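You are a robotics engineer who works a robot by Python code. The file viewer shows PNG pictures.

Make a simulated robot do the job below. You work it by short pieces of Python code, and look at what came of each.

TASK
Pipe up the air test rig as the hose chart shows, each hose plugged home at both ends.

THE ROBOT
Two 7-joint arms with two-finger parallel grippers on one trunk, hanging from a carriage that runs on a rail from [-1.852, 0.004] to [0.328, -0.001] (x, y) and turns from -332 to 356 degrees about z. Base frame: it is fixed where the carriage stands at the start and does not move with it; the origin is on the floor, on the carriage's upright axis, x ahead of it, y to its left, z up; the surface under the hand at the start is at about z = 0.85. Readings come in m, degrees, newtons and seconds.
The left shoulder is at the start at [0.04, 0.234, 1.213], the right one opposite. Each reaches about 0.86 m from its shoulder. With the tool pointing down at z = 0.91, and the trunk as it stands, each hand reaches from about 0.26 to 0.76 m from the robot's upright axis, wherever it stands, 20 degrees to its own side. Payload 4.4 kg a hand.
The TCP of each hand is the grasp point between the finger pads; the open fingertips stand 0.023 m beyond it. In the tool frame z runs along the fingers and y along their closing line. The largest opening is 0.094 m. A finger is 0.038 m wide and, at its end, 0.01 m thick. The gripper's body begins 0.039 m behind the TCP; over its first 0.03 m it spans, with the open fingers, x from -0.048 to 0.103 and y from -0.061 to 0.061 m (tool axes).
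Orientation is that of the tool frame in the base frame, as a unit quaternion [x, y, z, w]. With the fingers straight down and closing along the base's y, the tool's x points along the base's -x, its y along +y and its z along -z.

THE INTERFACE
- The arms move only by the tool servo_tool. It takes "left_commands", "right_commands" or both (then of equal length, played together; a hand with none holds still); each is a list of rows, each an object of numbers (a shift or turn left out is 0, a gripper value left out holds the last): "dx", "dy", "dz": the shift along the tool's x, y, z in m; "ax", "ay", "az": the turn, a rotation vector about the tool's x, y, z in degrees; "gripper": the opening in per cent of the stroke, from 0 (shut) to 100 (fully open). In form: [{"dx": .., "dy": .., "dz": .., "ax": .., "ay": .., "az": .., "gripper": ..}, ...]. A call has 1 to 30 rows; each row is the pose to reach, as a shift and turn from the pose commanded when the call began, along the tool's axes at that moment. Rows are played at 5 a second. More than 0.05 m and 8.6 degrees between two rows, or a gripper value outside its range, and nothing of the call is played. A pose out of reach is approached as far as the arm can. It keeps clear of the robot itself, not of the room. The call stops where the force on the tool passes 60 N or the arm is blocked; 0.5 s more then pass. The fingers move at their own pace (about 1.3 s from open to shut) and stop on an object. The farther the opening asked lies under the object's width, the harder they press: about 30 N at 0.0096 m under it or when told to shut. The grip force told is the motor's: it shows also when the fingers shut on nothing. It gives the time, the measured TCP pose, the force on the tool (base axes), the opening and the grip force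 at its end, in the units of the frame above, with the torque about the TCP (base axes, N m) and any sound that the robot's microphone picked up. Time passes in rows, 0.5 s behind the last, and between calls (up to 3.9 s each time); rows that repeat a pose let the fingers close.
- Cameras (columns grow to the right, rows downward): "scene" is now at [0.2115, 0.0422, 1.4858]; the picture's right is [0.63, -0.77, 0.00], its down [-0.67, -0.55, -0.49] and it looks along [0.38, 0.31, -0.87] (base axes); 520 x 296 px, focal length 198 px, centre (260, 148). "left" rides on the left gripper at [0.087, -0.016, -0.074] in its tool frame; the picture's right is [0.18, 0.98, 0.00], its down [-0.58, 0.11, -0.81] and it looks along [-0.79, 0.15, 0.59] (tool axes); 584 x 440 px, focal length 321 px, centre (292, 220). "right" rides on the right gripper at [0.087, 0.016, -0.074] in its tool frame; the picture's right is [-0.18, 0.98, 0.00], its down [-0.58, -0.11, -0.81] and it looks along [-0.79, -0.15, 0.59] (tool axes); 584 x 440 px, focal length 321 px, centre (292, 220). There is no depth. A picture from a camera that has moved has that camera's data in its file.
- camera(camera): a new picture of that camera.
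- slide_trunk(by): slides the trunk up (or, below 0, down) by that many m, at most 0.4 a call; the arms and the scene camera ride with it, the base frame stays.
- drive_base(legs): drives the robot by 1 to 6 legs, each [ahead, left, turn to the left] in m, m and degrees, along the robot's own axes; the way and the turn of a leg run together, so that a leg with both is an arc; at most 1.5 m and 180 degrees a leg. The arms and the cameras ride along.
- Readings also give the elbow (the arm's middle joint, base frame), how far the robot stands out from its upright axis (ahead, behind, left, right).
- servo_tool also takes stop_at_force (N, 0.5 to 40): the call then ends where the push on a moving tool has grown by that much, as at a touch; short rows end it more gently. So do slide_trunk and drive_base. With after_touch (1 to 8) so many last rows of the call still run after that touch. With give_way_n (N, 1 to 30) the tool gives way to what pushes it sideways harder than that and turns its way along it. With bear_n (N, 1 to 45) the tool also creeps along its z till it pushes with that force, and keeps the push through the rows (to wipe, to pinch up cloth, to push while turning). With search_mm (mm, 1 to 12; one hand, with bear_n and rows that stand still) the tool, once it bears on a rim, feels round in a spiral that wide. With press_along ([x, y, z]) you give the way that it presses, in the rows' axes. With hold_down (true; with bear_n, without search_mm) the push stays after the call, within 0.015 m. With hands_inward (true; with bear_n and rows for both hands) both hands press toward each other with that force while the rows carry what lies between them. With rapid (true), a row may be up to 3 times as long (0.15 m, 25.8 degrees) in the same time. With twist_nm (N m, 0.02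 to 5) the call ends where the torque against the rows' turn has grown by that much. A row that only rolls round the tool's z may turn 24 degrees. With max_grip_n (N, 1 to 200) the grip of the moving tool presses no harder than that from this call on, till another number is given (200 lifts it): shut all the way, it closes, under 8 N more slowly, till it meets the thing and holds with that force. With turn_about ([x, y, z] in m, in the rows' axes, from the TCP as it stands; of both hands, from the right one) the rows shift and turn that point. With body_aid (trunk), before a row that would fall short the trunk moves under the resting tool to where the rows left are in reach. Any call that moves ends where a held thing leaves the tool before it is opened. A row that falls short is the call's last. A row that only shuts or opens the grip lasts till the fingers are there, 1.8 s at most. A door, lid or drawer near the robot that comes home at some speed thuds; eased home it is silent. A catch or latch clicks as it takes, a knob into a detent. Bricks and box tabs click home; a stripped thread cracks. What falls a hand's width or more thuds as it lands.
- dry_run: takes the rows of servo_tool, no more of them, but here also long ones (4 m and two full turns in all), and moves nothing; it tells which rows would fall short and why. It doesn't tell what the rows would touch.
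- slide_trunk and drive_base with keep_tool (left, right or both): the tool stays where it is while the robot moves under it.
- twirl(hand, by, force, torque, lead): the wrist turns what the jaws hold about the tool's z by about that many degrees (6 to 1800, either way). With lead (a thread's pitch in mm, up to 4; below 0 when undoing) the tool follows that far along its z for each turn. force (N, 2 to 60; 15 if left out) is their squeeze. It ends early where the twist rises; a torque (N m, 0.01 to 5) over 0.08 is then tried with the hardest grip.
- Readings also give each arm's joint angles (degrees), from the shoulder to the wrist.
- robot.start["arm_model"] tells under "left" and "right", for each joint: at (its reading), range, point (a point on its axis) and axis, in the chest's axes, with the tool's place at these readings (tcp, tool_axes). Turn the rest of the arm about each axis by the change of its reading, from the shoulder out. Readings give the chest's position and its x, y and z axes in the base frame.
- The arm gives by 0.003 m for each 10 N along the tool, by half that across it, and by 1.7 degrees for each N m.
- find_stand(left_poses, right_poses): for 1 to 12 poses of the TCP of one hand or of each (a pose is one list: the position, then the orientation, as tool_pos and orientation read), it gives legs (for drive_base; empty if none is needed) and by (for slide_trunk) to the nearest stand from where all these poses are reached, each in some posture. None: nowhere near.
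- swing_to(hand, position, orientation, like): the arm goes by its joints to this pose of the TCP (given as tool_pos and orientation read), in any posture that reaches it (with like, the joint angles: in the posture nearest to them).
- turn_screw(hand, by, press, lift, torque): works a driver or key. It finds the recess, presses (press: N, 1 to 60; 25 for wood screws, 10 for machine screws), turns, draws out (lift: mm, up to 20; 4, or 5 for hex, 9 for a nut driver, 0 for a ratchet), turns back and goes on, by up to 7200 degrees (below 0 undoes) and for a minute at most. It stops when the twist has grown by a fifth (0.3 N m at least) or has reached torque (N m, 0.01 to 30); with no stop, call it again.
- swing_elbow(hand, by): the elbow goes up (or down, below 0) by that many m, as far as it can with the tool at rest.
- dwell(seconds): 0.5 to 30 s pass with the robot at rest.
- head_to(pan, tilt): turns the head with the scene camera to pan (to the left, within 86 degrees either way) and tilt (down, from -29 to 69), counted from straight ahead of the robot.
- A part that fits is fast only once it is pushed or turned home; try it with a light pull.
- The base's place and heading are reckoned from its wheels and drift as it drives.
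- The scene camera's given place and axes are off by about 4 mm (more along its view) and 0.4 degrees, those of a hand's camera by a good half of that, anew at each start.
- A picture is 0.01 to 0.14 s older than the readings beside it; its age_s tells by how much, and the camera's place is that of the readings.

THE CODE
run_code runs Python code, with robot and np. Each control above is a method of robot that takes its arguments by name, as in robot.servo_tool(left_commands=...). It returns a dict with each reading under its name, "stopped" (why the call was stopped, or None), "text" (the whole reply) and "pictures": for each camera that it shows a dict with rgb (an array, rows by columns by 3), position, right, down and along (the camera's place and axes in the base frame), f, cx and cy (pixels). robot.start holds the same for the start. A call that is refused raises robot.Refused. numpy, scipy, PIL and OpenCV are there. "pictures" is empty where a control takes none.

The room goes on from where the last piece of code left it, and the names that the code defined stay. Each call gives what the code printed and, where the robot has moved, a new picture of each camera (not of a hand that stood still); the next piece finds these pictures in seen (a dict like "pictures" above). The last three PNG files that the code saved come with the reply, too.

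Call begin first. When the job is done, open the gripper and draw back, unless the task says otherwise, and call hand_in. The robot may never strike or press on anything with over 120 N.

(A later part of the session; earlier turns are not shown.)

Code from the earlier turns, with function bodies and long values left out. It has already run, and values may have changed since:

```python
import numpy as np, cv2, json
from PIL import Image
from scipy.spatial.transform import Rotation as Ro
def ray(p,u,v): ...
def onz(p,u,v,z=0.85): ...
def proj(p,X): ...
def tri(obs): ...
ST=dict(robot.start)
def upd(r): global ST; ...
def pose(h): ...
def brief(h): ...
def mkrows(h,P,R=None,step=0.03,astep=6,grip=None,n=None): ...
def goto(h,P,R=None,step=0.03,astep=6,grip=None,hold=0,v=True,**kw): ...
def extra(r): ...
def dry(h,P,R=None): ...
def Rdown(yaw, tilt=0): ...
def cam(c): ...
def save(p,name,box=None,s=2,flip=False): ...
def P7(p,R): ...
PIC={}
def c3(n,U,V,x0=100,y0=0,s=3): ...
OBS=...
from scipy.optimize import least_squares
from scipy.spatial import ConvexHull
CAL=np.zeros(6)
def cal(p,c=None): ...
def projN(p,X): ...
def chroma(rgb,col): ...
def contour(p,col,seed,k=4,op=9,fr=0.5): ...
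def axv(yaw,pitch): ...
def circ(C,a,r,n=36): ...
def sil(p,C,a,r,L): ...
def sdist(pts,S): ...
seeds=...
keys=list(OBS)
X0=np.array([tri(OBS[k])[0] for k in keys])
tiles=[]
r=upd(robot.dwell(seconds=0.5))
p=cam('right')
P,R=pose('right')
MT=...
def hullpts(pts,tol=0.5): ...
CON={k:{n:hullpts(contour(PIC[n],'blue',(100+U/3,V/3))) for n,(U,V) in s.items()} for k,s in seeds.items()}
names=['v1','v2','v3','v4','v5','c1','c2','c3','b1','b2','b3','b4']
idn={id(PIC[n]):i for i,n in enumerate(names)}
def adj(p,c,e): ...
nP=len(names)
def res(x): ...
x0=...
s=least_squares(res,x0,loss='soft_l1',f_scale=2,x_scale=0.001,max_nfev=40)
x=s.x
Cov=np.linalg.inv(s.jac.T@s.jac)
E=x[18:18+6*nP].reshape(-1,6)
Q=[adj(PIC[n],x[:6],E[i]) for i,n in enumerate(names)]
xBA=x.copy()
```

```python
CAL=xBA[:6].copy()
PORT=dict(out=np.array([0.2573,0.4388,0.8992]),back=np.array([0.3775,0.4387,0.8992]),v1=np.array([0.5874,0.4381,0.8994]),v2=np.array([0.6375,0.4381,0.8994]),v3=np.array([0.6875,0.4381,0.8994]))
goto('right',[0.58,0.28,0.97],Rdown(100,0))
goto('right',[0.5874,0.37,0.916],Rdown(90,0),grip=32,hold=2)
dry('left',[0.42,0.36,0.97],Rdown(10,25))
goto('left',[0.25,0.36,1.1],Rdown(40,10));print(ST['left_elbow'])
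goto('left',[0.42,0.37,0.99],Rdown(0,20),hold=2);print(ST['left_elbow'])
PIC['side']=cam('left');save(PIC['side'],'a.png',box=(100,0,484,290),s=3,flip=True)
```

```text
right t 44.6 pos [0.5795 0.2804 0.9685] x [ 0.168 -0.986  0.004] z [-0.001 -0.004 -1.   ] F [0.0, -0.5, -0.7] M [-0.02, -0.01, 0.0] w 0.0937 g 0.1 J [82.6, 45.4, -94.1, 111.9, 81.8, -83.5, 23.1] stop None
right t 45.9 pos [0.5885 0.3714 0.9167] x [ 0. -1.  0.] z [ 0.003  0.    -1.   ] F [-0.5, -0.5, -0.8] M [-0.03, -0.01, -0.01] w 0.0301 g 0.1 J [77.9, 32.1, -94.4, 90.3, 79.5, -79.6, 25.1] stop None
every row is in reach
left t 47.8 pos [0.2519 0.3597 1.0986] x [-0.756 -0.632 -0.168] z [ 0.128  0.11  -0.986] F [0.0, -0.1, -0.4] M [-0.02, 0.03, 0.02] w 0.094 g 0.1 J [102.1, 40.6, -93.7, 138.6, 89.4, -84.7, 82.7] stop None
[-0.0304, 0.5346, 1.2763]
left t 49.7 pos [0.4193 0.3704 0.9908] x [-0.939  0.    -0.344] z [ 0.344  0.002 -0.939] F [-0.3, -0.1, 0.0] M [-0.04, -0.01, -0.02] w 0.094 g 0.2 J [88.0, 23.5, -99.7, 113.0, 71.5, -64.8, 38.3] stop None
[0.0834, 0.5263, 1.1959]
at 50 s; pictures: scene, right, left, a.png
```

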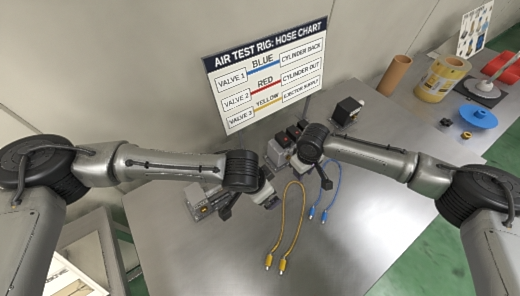

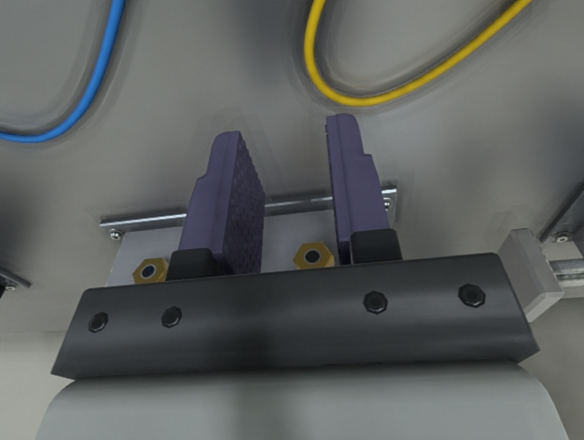

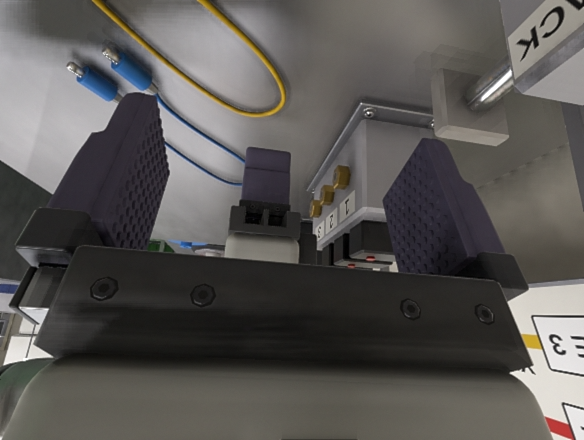

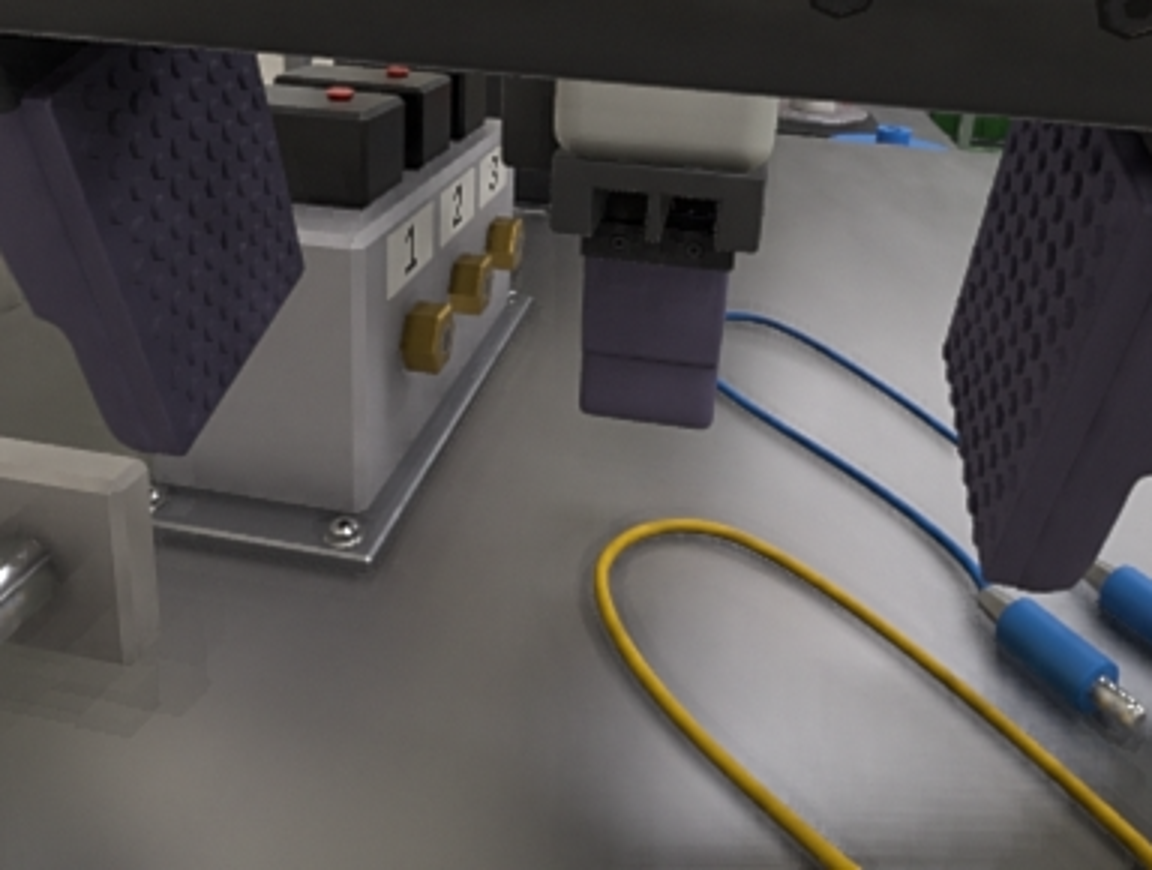

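```python
goto('left',[0.40,0.38,1.06],Rdown(0,28),hold=2);print(ST['left_elbow'])
PIC['side2']=cam('left');save(PIC['side2'],'a.png',box=(100,0,484,290),s=3,flip=True)
def onx(p,u,v,x):
    o,d=ray(p,u,v); return o+d*(x-o[0])/d[0]
def ony(p,u,v,y):
    o,d=ray(p,u,v); return o+d*(y-o[1])/d[1]
print('sol top',onx(PIC['side'],484-365/3,290-108/3,0.5715), 'button',onx(PIC['side'],484-340/3,290-92/3,0.5874))
```

```text
left t 50.9 pos [0.4016 0.38   1.0621] x [-0.883  0.    -0.47 ] z [ 0.47   0.002 -0.883] F [0.1, -0.2, -0.1] M [0.01, 0.03, 0.02] w 0.094 g 0.1 J [92.0, 30.5, -94.7, 120.1, 72.3, -63.2, 38.7] stop None
[0.0394, 0.54, 1.229]
sol top [0.5715 0.4568 0.979 ] button [0.5874 0.4711 0.9799]
at 51 s; pictures: scene, left, a.png
```

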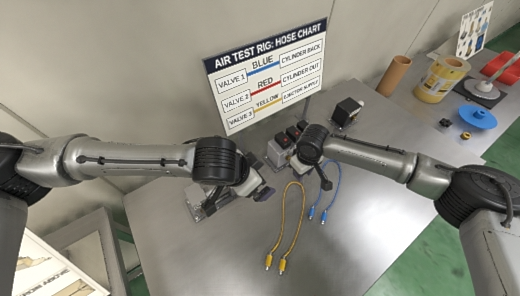

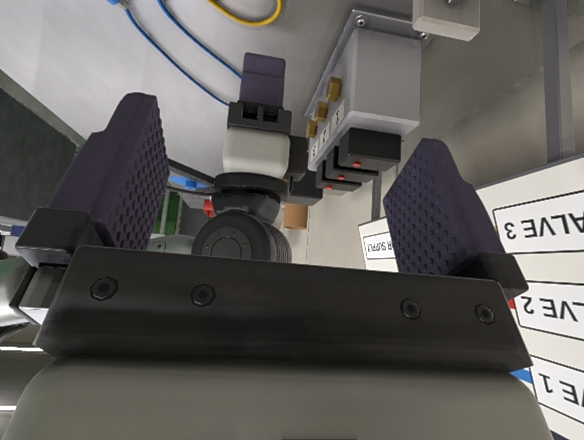

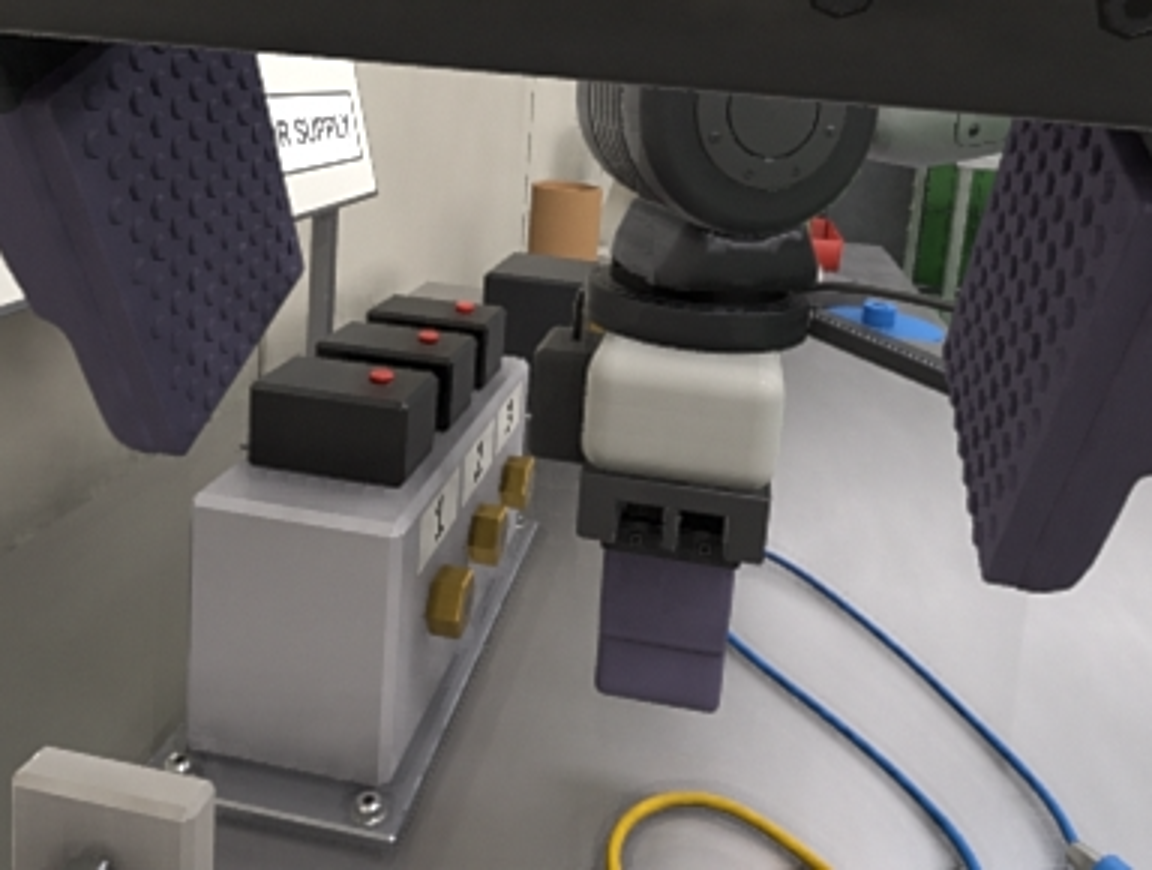

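```python
print('box corner',onx(PIC['side2'],484-528/3,290-455/3,0.575),'sol',onx(PIC['side2'],484-405/3,290-392/3,0.5715))
TILT=5;RS=0.0073;LS=0.0255;TZ=0.8505
GF=np.array([-0.027,0,0.0202])   # sleeve front centre in tool frame
def grasp_pose(C,yaw,tilt=TILT,up=0):
    a=axv(np.radians(yaw),0);R=Rdown(yaw,tilt);F=np.array(C)+a*LS/2
    return F-R.apply(GF)+[0,0,up],R
def fitplug(views,col,C0,yaw0,free_z=False,z=None):
    # views: list of (picture,seed)
    cs=[(cal(p),hullpts(contour(p,col,sd))) for p,sd in views]
    if z is None:z=TZ+RS
    def res(q):
        o=[sdist(pts,sil(p,q[:3],axv(q[3],q[4]),0.0071,0.025))*8/np.sqrt(len(pts)) for p,pts in cs]
        o.append([(q[2]-z)/(0.02 if free_z else 0.0005),q[4]/(0.3 if free_z else 0.01)])
        return np.concatenate(o)
    s=least_squares(res,np.r_[C0,np.radians(yaw0),0],loss='soft_l1',f_scale=2,x_scale=0.001)
    return s.x[:3],np.degrees(s.x[3]),np.degrees(s.x[4]),s.cost
def overlay(p,C,yaw,pitch=0,name='a.png',half=70,k=6):
    q=cal(p);a=axv(np.radians(yaw),np.radians(pitch));S=sil(q,np.array(C),a,0.0071,0.025)
    im=cv2.resize(p['rgb'],None,fx=k,fy=k,interpolation=cv2.INTER_CUBIC)
    for u,v in S:cv2.circle(im,(int(u*k),int(v*k)),1,(255,0,255),-1)
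    u,v=S.mean(0);Image.fromarray(im).crop(tuple(int(t*k) for t in (u-half,v-half,u+half,v+half))).save(name)
CA=np.array([0.5386,0.2588,0.858]);YA=214
goto('right',[0.56,0.29,0.96],Rdown(110,0))
P,R=grasp_pose(CA,YA,up=0.04);goto('right',P+[0,0,0.03],R)
goto('right',P,R,hold=3,grip=32)
p=cam('right');print(fitplug([(p,proj(cal(p),CA))],'blue',CA,YA));overlay(p,CA,YA)
```

```text
box corner [0.575  0.4165 0.9631] sol [0.5715 0.4569 0.9794]
right t 52.2 pos [0.5591 0.2894 0.9596] x [ 0.339 -0.941  0.   ] z [ 0.003  0.    -1.   ] F [-0.4, -1.5, -0.7] M [0.02, 0.0, -0.01] w 0.0301 g 0.1 J [81.2, 42.3, -95.1, 111.8, 79.6, -82.4, 16.1] stop None
right t 56.3 pos [0.5525 0.2697 0.9453] x [ 0.825  0.559 -0.089] z [-0.075 -0.048 -0.996] F [0.3, -0.1, -0.6] M [-0.01, 0.01, -0.03] w 0.0301 g 0.1 J [83.4, 44.2, -99.6, 113.3, 85.2, -78.7, -89.1] stop None
right t 57.1 pos [0.5528 0.2675 0.9162] x [ 0.826  0.557 -0.089] z [-0.075 -0.048 -0.996] F [-0.4, -1.0, 0.0] M [0.02, -0.02, 0.0] w 0.0301 g 0.0 J [80.3, 43.5, -101.3, 111.6, 81.9, -75.9, -89.5] stop None
(array([0.5388, 0.2584, 0.8575]), np.float64(214.2765955780082), np.float64(-0.1569132028109582), np.float64(4.653409749227127))
at 57 s; pictures: scene, right, a.png
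```

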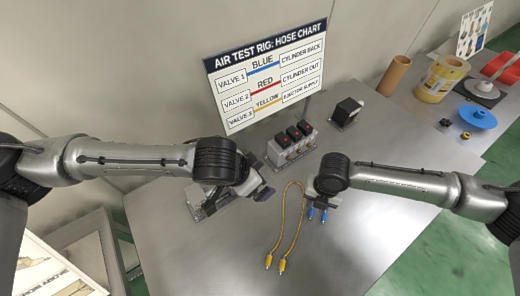

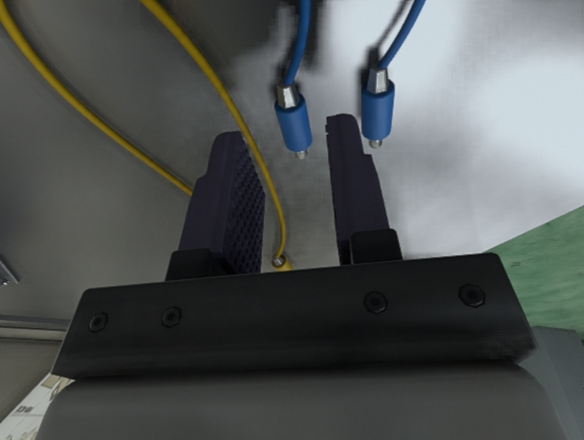

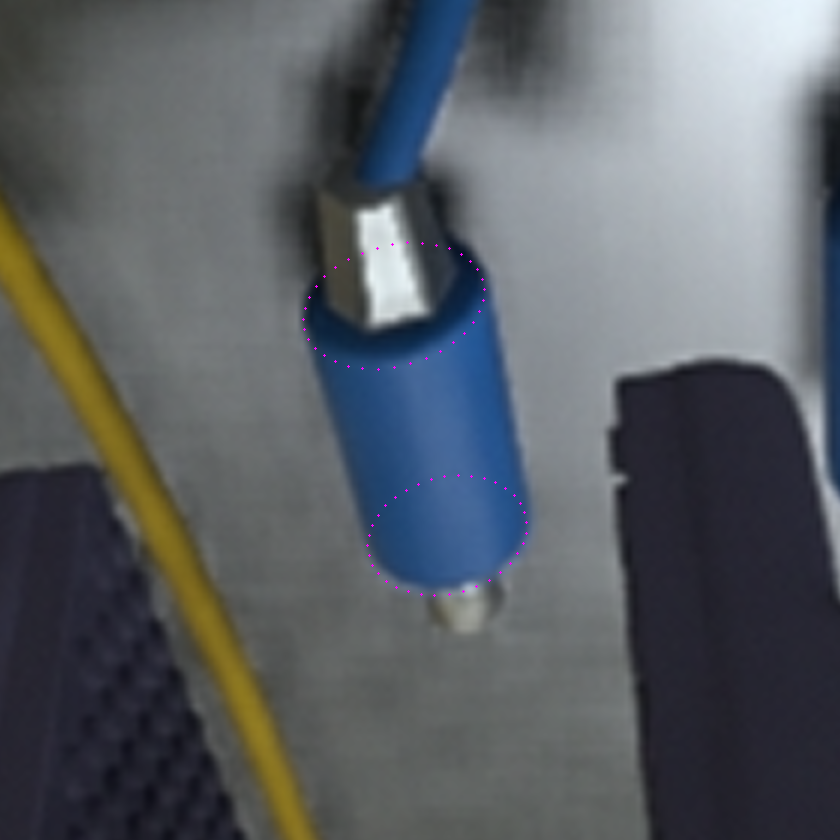

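```python
def rel(h,dw,n=1,hold=0,grip=None,rot=None,v=True,**kw):
    # shift by dw (base axes) from the commanded pose
    R=pose(h)[1];d=R.inv().apply(np.array(dw,float));rows=[]
    rv=np.zeros(3) if rot is None else R.inv().apply(np.array(rot,float))
    for i in range(1,n+1):
        s=i/n;r=dict(dx=float(d[0]*s),dy=float(d[1]*s),dz=float(d[2]*s),ax=float(rv[0]*s),ay=float(rv[1]*s),az=float(rv[2]*s))
        if grip is not None:r['gripper']=grip
        rows.append(r)
    rows+= [rows[-1]]*hold
    r=upd(robot.servo_tool(**{h+'_commands':rows},**kw))
    if v:
        brief(h);e=extra(r)
        if e.strip():print('   ',e)
    return r
P,R=grasp_pose(CA,YA,up=0.005);print(P)
goto('right',P,R,step=0.012,hold=2)
rel('right',[0,0,-0.009],n=12,stop_at_force=3)
p=cam('right');print(fitplug([(p,proj(cal(p),CA))],'blue',CA,YA));overlay(p,CA,YA)
```

```text
[0.5518 0.2677 0.8808]
right t 58.3 pos [0.5506 0.2677 0.8803] x [ 0.826  0.557 -0.087] z [-0.07  -0.051 -0.996] F [-0.5, -0.4, 0.0] M [0.03, 0.02, -0.02] w 0.0301 g 0.1 J [76.8, 42.2, -102.6, 109.1, 78.3, -73.4, -89.6] stop None
right t 60.8 pos [0.5513 0.2671 0.8746] x [ 0.826  0.557 -0.086] z [-0.071 -0.049 -0.996] F [-0.4, 0.4, 0.5] M [-0.02, 0.0, 0.0] w 0.03 g 0.0 J [76.3, 42.1, -102.7, 108.7, 77.8, -73.0, -89.7] stop stopped in row 10 (right hand): the force on the tool changed by as much as was asked; the commanded pose now lies on the row's line, as far along as the tool got
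    right joints allow a turn about the tool's z of: [270.0, -80.0] / stopped in row 10 (right hand): the force on the tool changed by as much as was asked; the commanded pose now lies on the row's line, as far along as the tool got
(array([0.5377, 0.2583, 0.8577]), np.float64(214.55926168875035), np.float64(-0.24662149333556713), np.float64(6.9792445416018944))
at 61 s; pictures: scene, right, a.png
```

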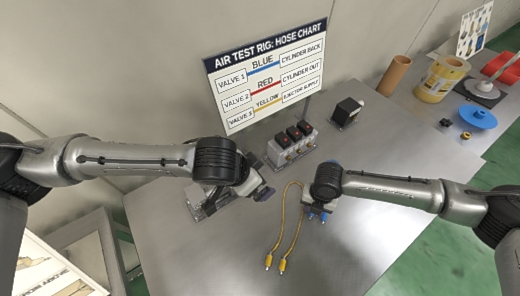

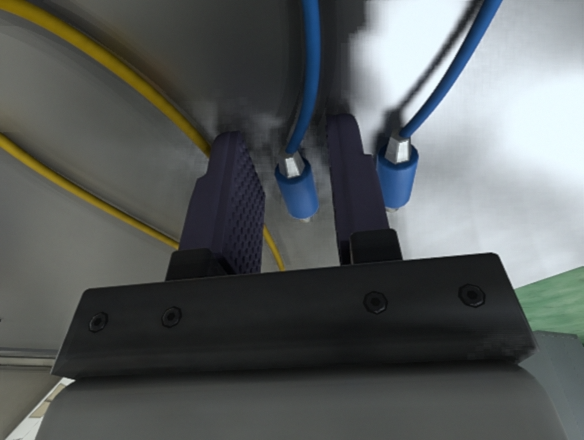

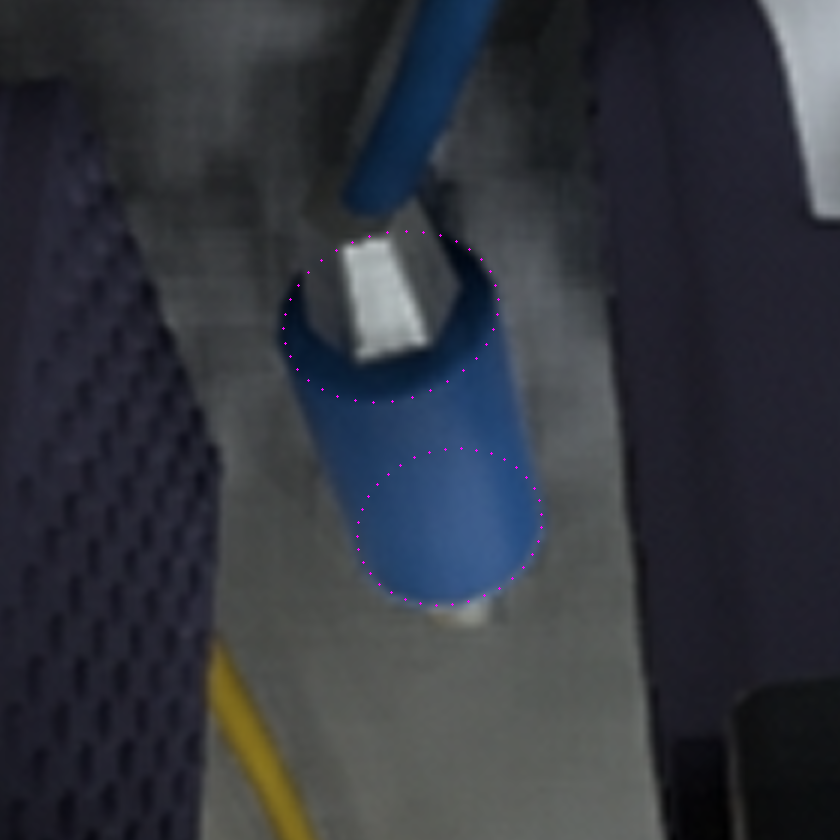

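```python
rel('right',[0,0,0.0004],hold=1,v=False)
rel('right',[0,0,0],grip=0,hold=2)
g0=cam('right')
rel('right',[0,0,0.04],n=4,hold=2)
g1=cam('right')
def intool(p):
    q=dict(MT0);q['rgb']=p['rgb'];return q
# mean mount in the tool frame
MT0=dict(position=np.array([0.0872,0.0162,-0.0738]),right=np.array([-0.1842,0.9829,0]),down=np.array([-0.5823,-0.1091,-0.8056]),along=np.array([-0.7918,-0.1484,0.5924]),f=320.8,cx=292.,cy=220.)
a=np.hstack([g['rgb'][110:260,220:380] for g in (g0,g1)])
Image.fromarray(a).resize((1280,600),Image.BICUBIC).save('a.png')
```

```text
right t 62.7 pos [0.5513 0.2671 0.8747] x [ 0.826  0.557 -0.086] z [-0.071 -0.049 -0.996] F [0.1, 0.5, 0.5] M [0.02, -0.01, 0.0] w 0.0138 g 30.4 J [76.3, 42.1, -102.7, 108.7, 77.8, -73.0, -89.7] stop None
    right joints allow a turn about the tool's z of: [270.0, -80.0]
right t 64.0 pos [0.5507 0.2659 0.9149] x [ 0.826  0.557 -0.086] z [-0.071 -0.049 -0.996] F [-0.8, 0.4, -0.5] M [-0.01, 0.0, 0.0] w 0.0137 g 29.8 J [79.6, 43.4, -100.6, 111.8, 81.1, -76.6, -89.0] stop None
    right joints allow a turn about the tool's z of: [260.0, -80.0]
at 64 s; pictures: scene, right, a.png
```

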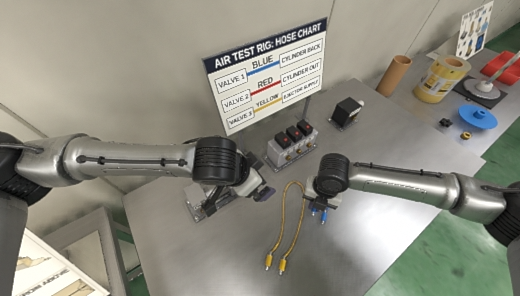

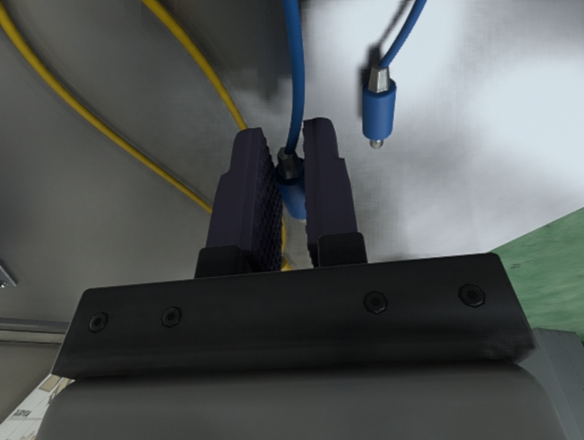

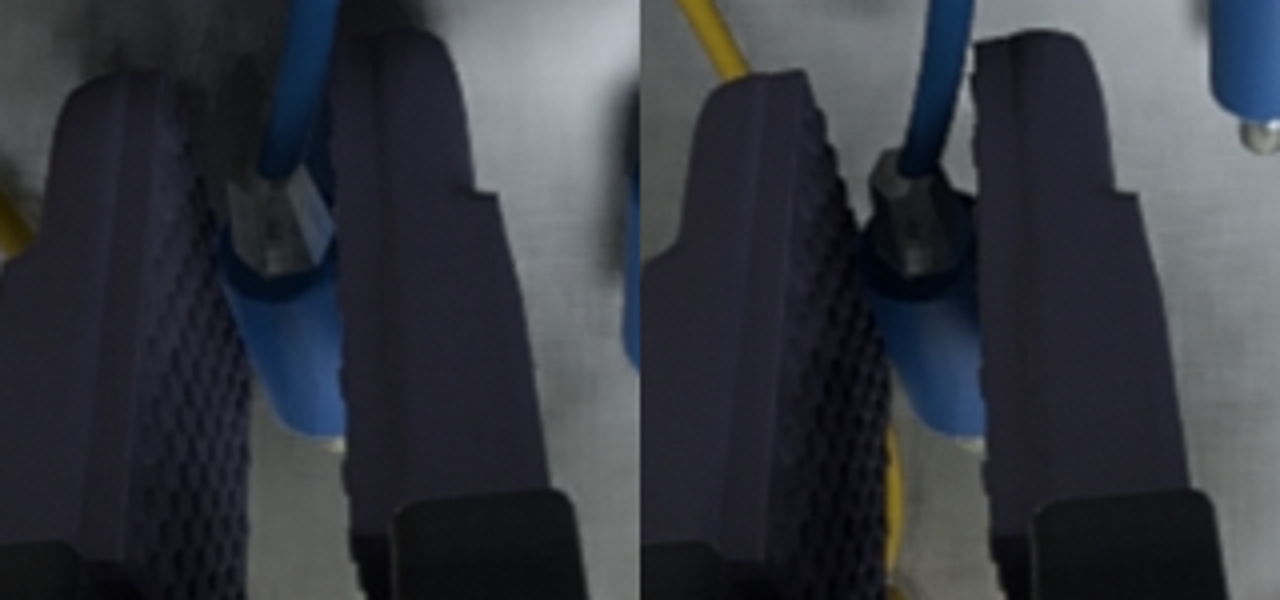

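```python
def port_pose(port,gap,gf=None,tilt=TILT,yaw=90):
    R=Rdown(yaw,tilt); gf=GF if gf is None else gf
    return np.array(port)-[0,gap,0]-R.apply(gf),R
GF=np.array([-0.027,0,0.0194])
goto('right',[0.56,0.28,0.96],Rdown(205,5))
goto('right',[0.587,0.34,0.95],Rdown(90,5))
P,R=port_pose(PORT['v1'],0.025);print(P)
goto('right',P,R,step=0.015,hold=2)
goto('left',[0.48,0.385,0.965],Rdown(0,18),hold=2);print(ST['left_elbow'])
pl=cam('left');pr=cam('right')
save(pl,'a.png',box=(170,60,420,260),s=5,flip=True);save(pr,'b.png',box=(200,120,400,280),s=5)
```

```text
right t 64.8 pos [0.5616 0.2801 0.9601] x [ 0.901  0.424 -0.086] z [-0.078 -0.038 -0.996] F [0.7, -0.5, 0.1] M [-0.05, 0.01, 0.05] w 0.0138 g 29.8 J [83.0, 43.8, -97.0, 111.1, 85.9, -80.2, -82.2] stop None
right t 69.2 pos [0.5848 0.3407 0.9503] x [-0.004 -0.996 -0.085] z [ 0.003  0.085 -0.996] F [0.0, -0.3, 0.3] M [-0.02, -0.05, 0.03] w 0.0137 g 30.2 J [79.8, 39.0, -93.3, 101.7, 77.6, -77.9, 29.7] stop None
[0.5874 0.3845 0.9164]
right t 70.9 pos [0.5877 0.3855 0.9167] x [ 0.005 -0.996 -0.092] z [-0.005  0.092 -0.996] F [-0.2, -0.6, 0.6] M [-0.03, 0.01, 0.02] w 0.0137 g 29.9 J [76.9, 32.5, -93.2, 90.4, 76.8, -75.0, 24.7] stop None
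left t 72.5 pos [0.4796 0.3855 0.9645] x [-0.951  0.002 -0.308] z [ 0.308 -0.    -0.951] F [-0.1, -0.1, 0.3] M [0.02, -0.03, -0.02] w 0.094 g 0.0 J [84.7, 15.2, -100.1, 97.5, 74.0, -63.6, 30.8] stop None
[0.1354, 0.5055, 1.1833]
at 73 s; pictures: scene, right, left, a.png, b.png
```

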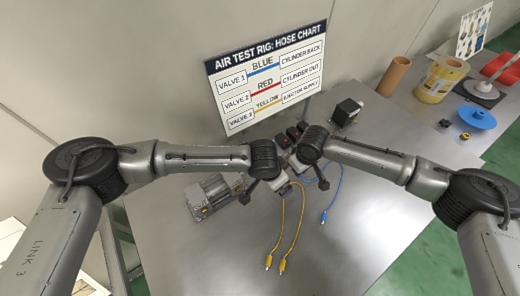

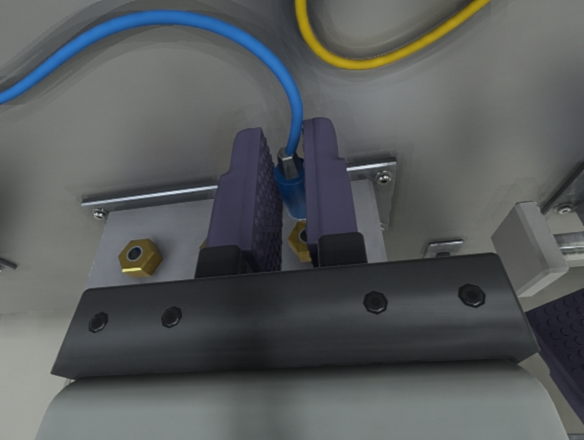

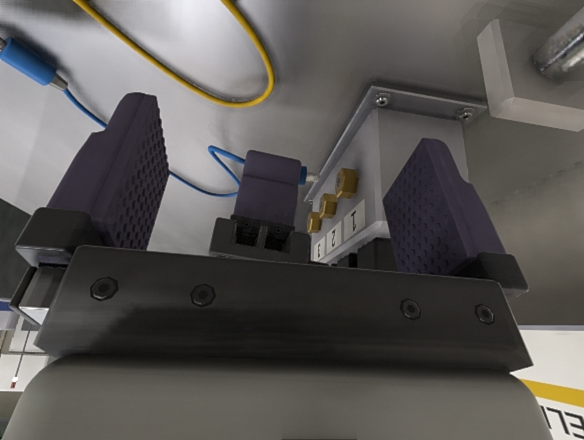

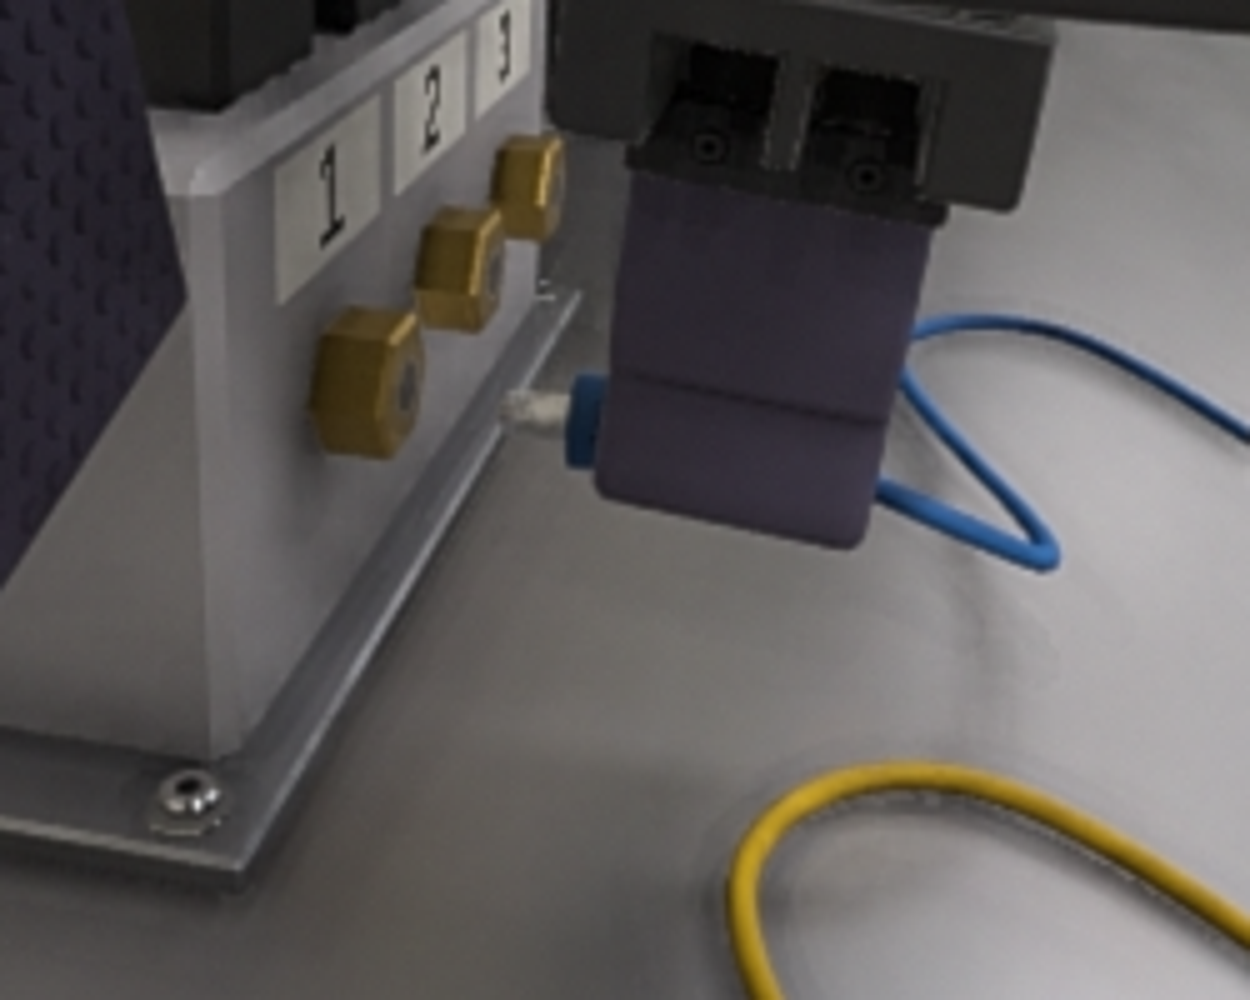

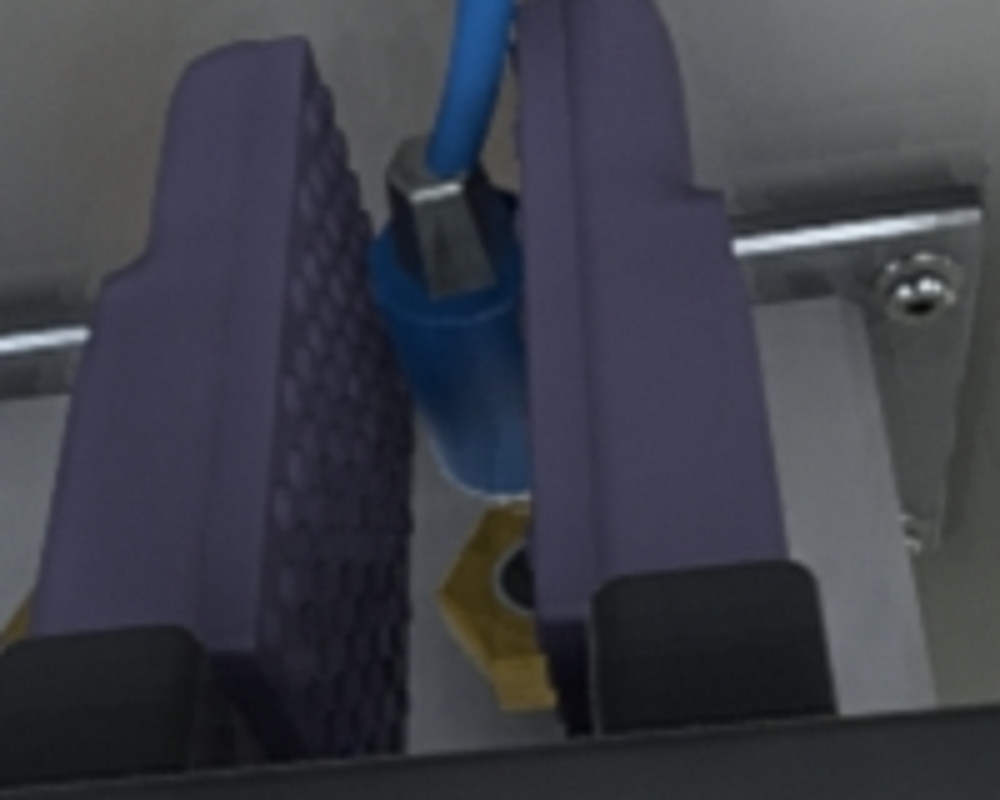

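```python
def fl(U,V,box=(170,60,420,260),s=5): return (box[2]-U/s,box[3]-V/s)
for n,uv in dict(port=(406,385),tip=(502,408),front=(572,421),fingc=(597,492)).items(): print(n,onx(pl,*fl(*uv),0.5874))
q=cal(pr)
print('pred port1',proj(q,PORT['v1']),'port3',proj(q,PORT['v3']),'screw',proj(q,[0.5401,0.4523,0.8574]),proj(q,[0.7343,0.452,0.8576]))
qt=cal(intool(pr))
im=cv2.resize(pr['rgb'],None,fx=6,fy=6,interpolation=cv2.INTER_CUBIC)
aT=np.array([-np.cos(np.radians(5)),0,np.sin(np.radians(5))])
for u,v in sil(qt,GF-aT*0.0125,aT,0.0071,0.025):cv2.circle(im,(int(u*6),int(v*6)),1,(255,0,255),-1)
for k in ('v1','v3'):
  for u,v in projN(q,circ(PORT[k],np.array([0,1.,0]),0.0045)):cv2.circle(im,(int(u*6),int(v*6)),1,(0,255,0),-1)
Image.fromarray(im[140*6:280*6,110*6:400*6]).save('a.png')
```

```text
port [0.5874 0.4359 0.9019]
tip [0.5874 0.4208 0.9001]
front [0.5874 0.41   0.8995]
fingc [0.5874 0.4056 0.8882]
pred port1 [307.8787 233.6216] port3 [135.761  251.6947] screw [383.8224 176.9083] [100.2042 212.596 ]
at 73 s; pictures: a.png
```

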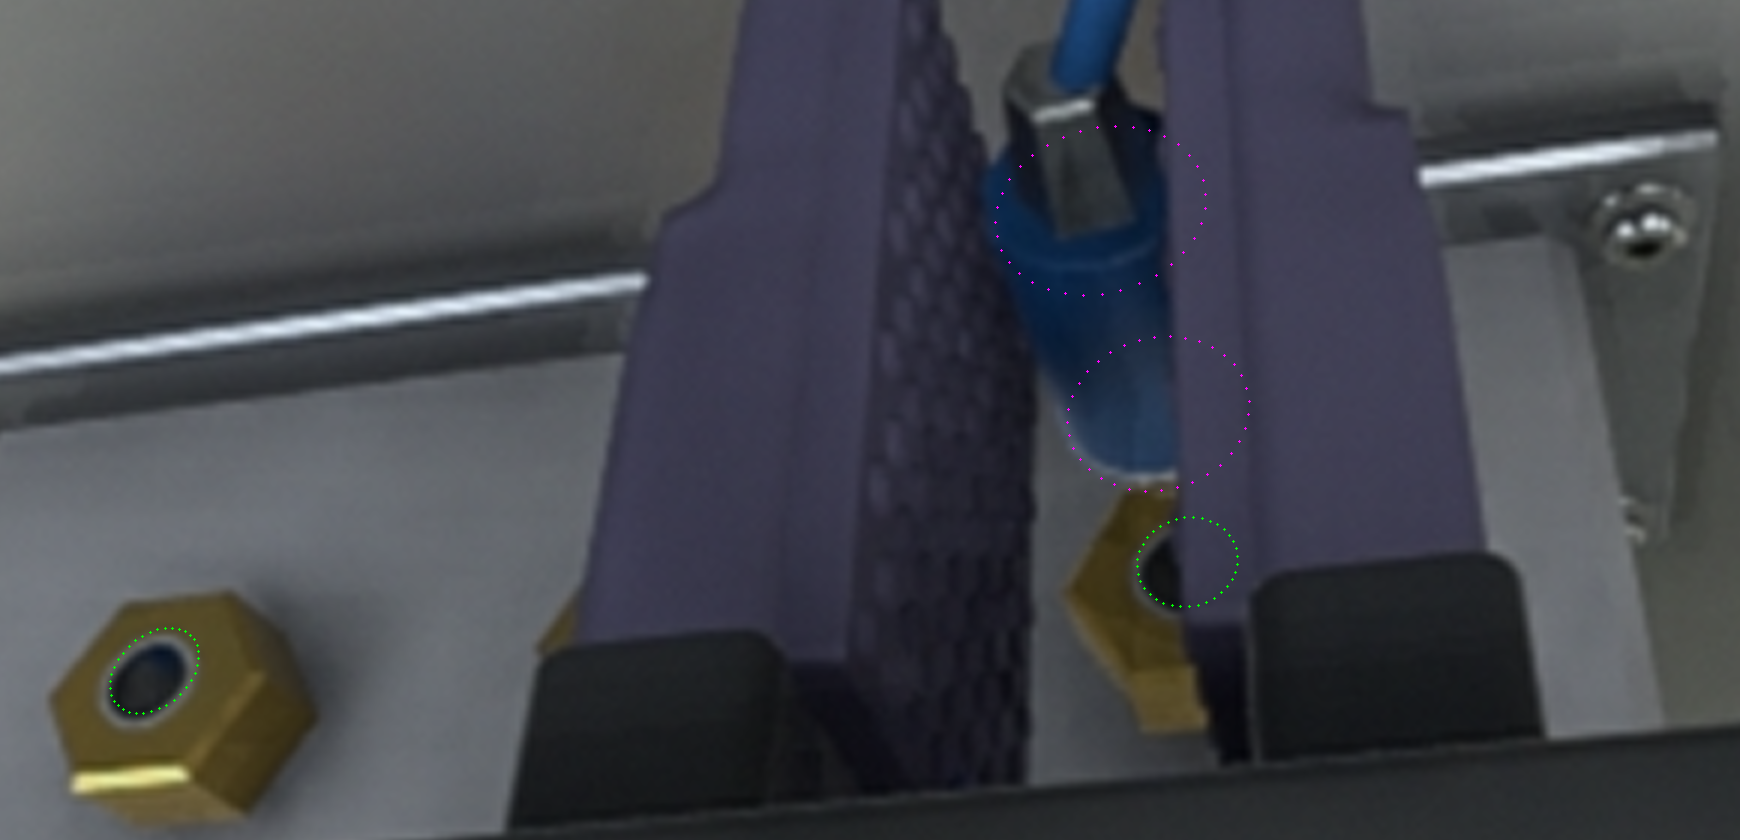

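```python
rel('right',[-0.0004,0.012,0.0018],n=3,hold=2)
def look():
    global pl,pr
    pl=cam('left');pr=cam('right')
    a=Image.fromarray(pl['rgb']).crop((270,130,400,230)).resize((780,600),Image.BICUBIC).rotate(180)
    b=Image.fromarray(pr['rgb']).crop((250,160,350,260)).resize((600,600),Image.BICUBIC)
    Image.fromarray(np.hstack([a,b])).save('a.png')
look()
```

```text
right t 73.6 pos [0.5882 0.397  0.9186] x [ 0.004 -0.996 -0.09 ] z [-0.003  0.09  -0.996] F [0.4, -0.2, 0.5] M [-0.02, 0.06, 0.03] w 0.0137 g 30.0 J [76.7, 30.6, -93.1, 87.5, 76.9, -75.1, 23.9] stop None
    right joints allow a turn about the tool's z of: [150.0, -190.0]
at 74 s; pictures: scene, right, a.png
```

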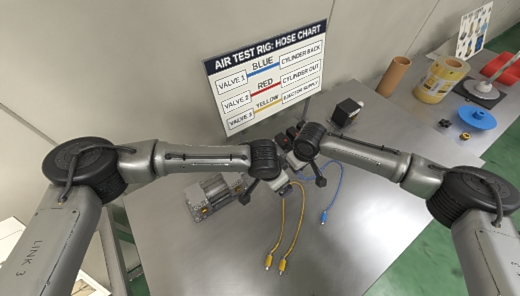

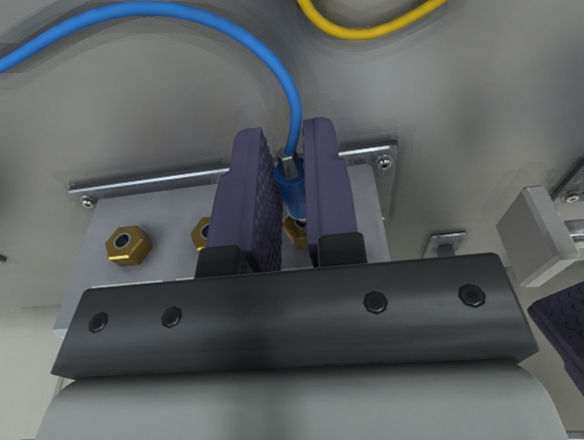

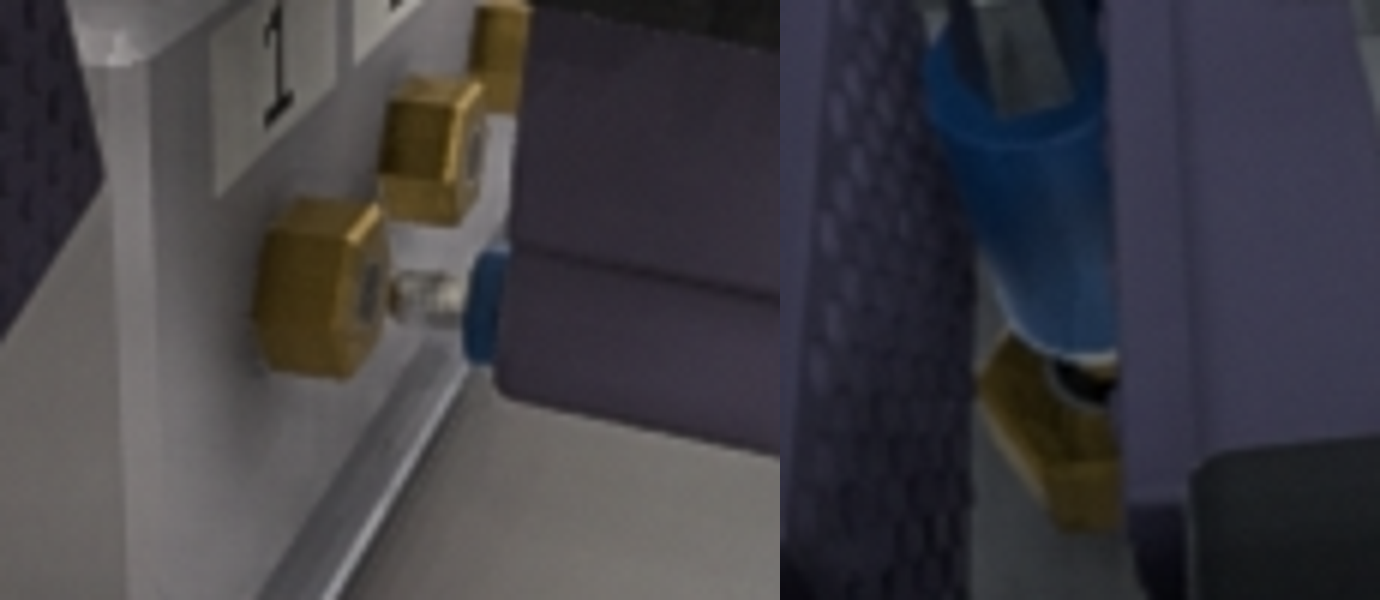

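```python
rel('right',[0,0.016,0],n=16,stop_at_force=8)
look()
```

```text
right t 76.9 pos [0.5894 0.4053 0.9177] x [ 0.004 -0.996 -0.089] z [-0.002  0.089 -0.996] F [-0.1, -3.6, 0.0] M [-0.02, -0.01, 0.02] w 0.0137 g 29.6 J [76.7, 29.1, -92.7, 85.0, 77.2, -75.2, 22.8] stop stopped in row 14 (right hand): the force on the tool changed by as much as was asked; the commanded pose now lies on the row's line, as far along as the tool got
    right joints allow a turn about the tool's z of: [150.0, -190.0] / stopped in row 14 (right hand): the force on the tool changed by as much as was asked; the commanded pose now lies on the row's line, as far along as the tool got
at 77 s; pictures: scene, right, a.png
```

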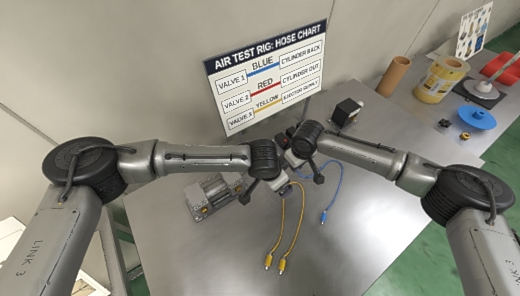

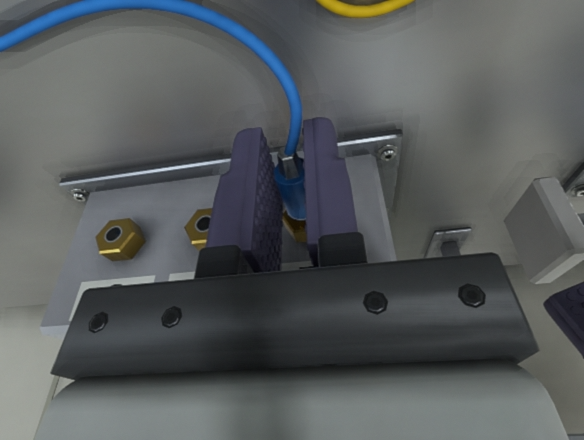

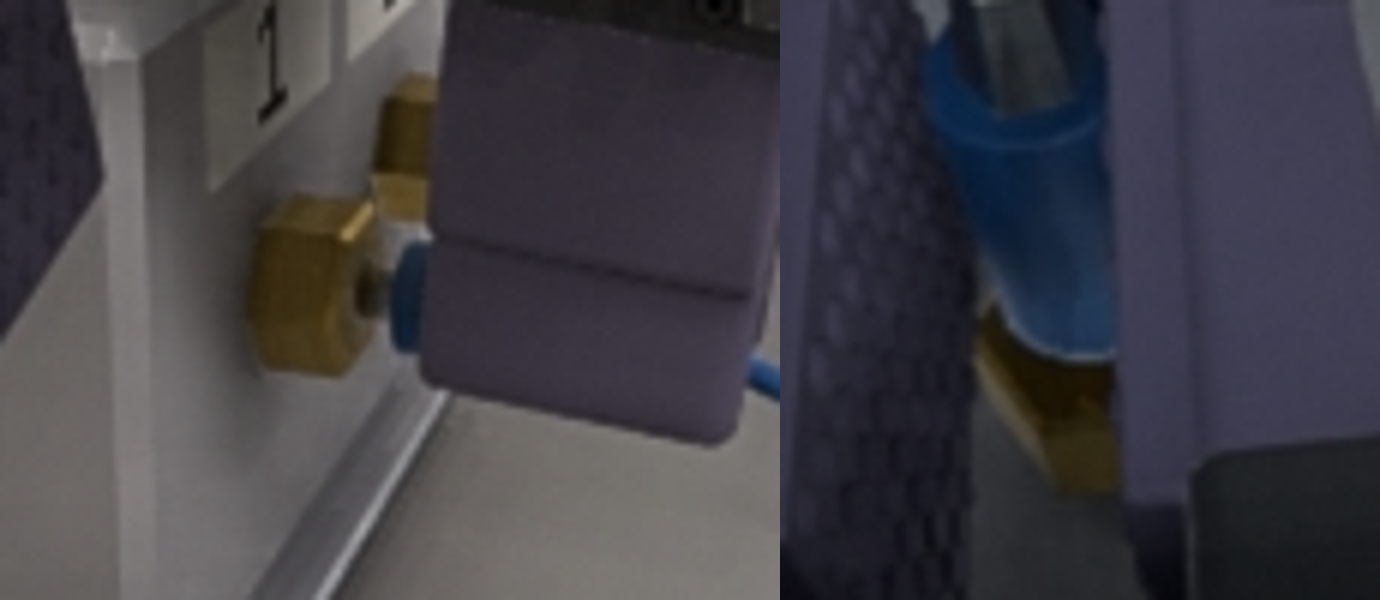

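```python
def pushsteps(h='right',step=0.0015,nmax=10,fmax=28):
    for i in range(nmax):
        r=rel(h,[0,step,0],n=1,hold=2,v=False)
        e=[l for l in extra(r).split(' / ') if 'joints allow' not in l and l.strip()]
        print(i,ST[h+'_tool_pos'],ST[h+'_wrist_force'],ST[h+'_moment'],e)
        if r['stopped'] or -ST[h+'_wrist_force'][1]>fmax or any('click' in l for l in e):break
    return r
r=pushsteps();print(r['text'])
look()
```

```text
0 [0.5894, 0.4054, 0.9178] [0.1, -4.9, -1.0] [-0.14, 0.01, 0.01] []
1 [0.5894, 0.4054, 0.9179] [0.5, -8.5, 1.5] [-0.1, -0.04, 0.0] []
2 [0.5891, 0.4063, 0.9174] [1.8, -11.0, 2.7] [-0.1, -0.01, 0.0] []
3 [0.5891, 0.4068, 0.9174] [-0.6, -14.0, 3.4] [-0.09, -0.01, -0.01] []
4 [0.5888, 0.4084, 0.9182] [1.0, -15.1, 3.8] [-0.1, -0.01, -0.03] []
5 [0.5884, 0.4099, 0.9176] [0.9, -11.9, 2.2] [-0.13, -0.05, -0.02] ['heard: snap']
6 [0.5878, 0.4121, 0.9177] [0.8, -12.0, 1.7] [-0.14, -0.04, -0.08] []
7 [0.5878, 0.4124, 0.9177] [1.2, -14.3, 2.1] [-0.12, -0.03, -0.02] []
8 [0.5878, 0.4125, 0.9177] [0.6, -19.3, 4.2] [-0.18, 0.0, -0.03] []
9 [0.5891, 0.4126, 0.9178] [0.2, -22.4, 4.0] [-0.22, 0.02, -0.01] []
time_s: 83.8
left_tool_pos: [0.4794, 0.3799, 0.9635]
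left_orientation: [0.001, 0.988, -0.001, 0.157]
left_wrist_force: [-0.3, -0.4, -0.5]
left_mean force: [0.35, 0.1, 0.37]
left_moment: [-0.01, -0.03, 0.02]
left_gripper_width: 0.094
left_grasp_force: 0.0
left_joint angles: [84.7, 15.3, -100.1, 97.6, 74.0, -63.6, 30.9]
left_elbow: [0.1354, 0.5055, 1.1833]
right_tool_pos: [0.5891, 0.4126, 0.9178]
right_orientation: [0.707, -0.706, -0.026, -0.023]
right_wrist_force: [0.2, -22.4, 4.0]
right_mean force: [0.81, -21.75, 4.37]
right_moment: [-0.22, 0.02, -0.01]
right_gripper_width: 0.0137
right_grasp_force: 30.2
right_joint angles: [76.8, 27.3, -92.4, 82.1, 78.0, -76.2, 21.7]
right_elbow: [0.677, 0.0954, 1.1413]
right joints allow a turn about the tool's z of: [150.0, -190.0]
trunk travel left (down, up): [-0.359, 0.411]
robot x, y, heading: [0.149, 0.0008, 55.2]
stands out: [0.636, 0.094, 0.365, 0.452]
chest position: [0.1514, -0.0027, 1.2227]
chest axes: [[0.5675, 0.8234, -0.0024], [-0.8234, 0.5675, -0.002], [-0.0003, 0.0031, 1.0]]
head pan, tilt: [0.1, 55.0]
at 84 s; pictures: scene, right, left, a.png
```

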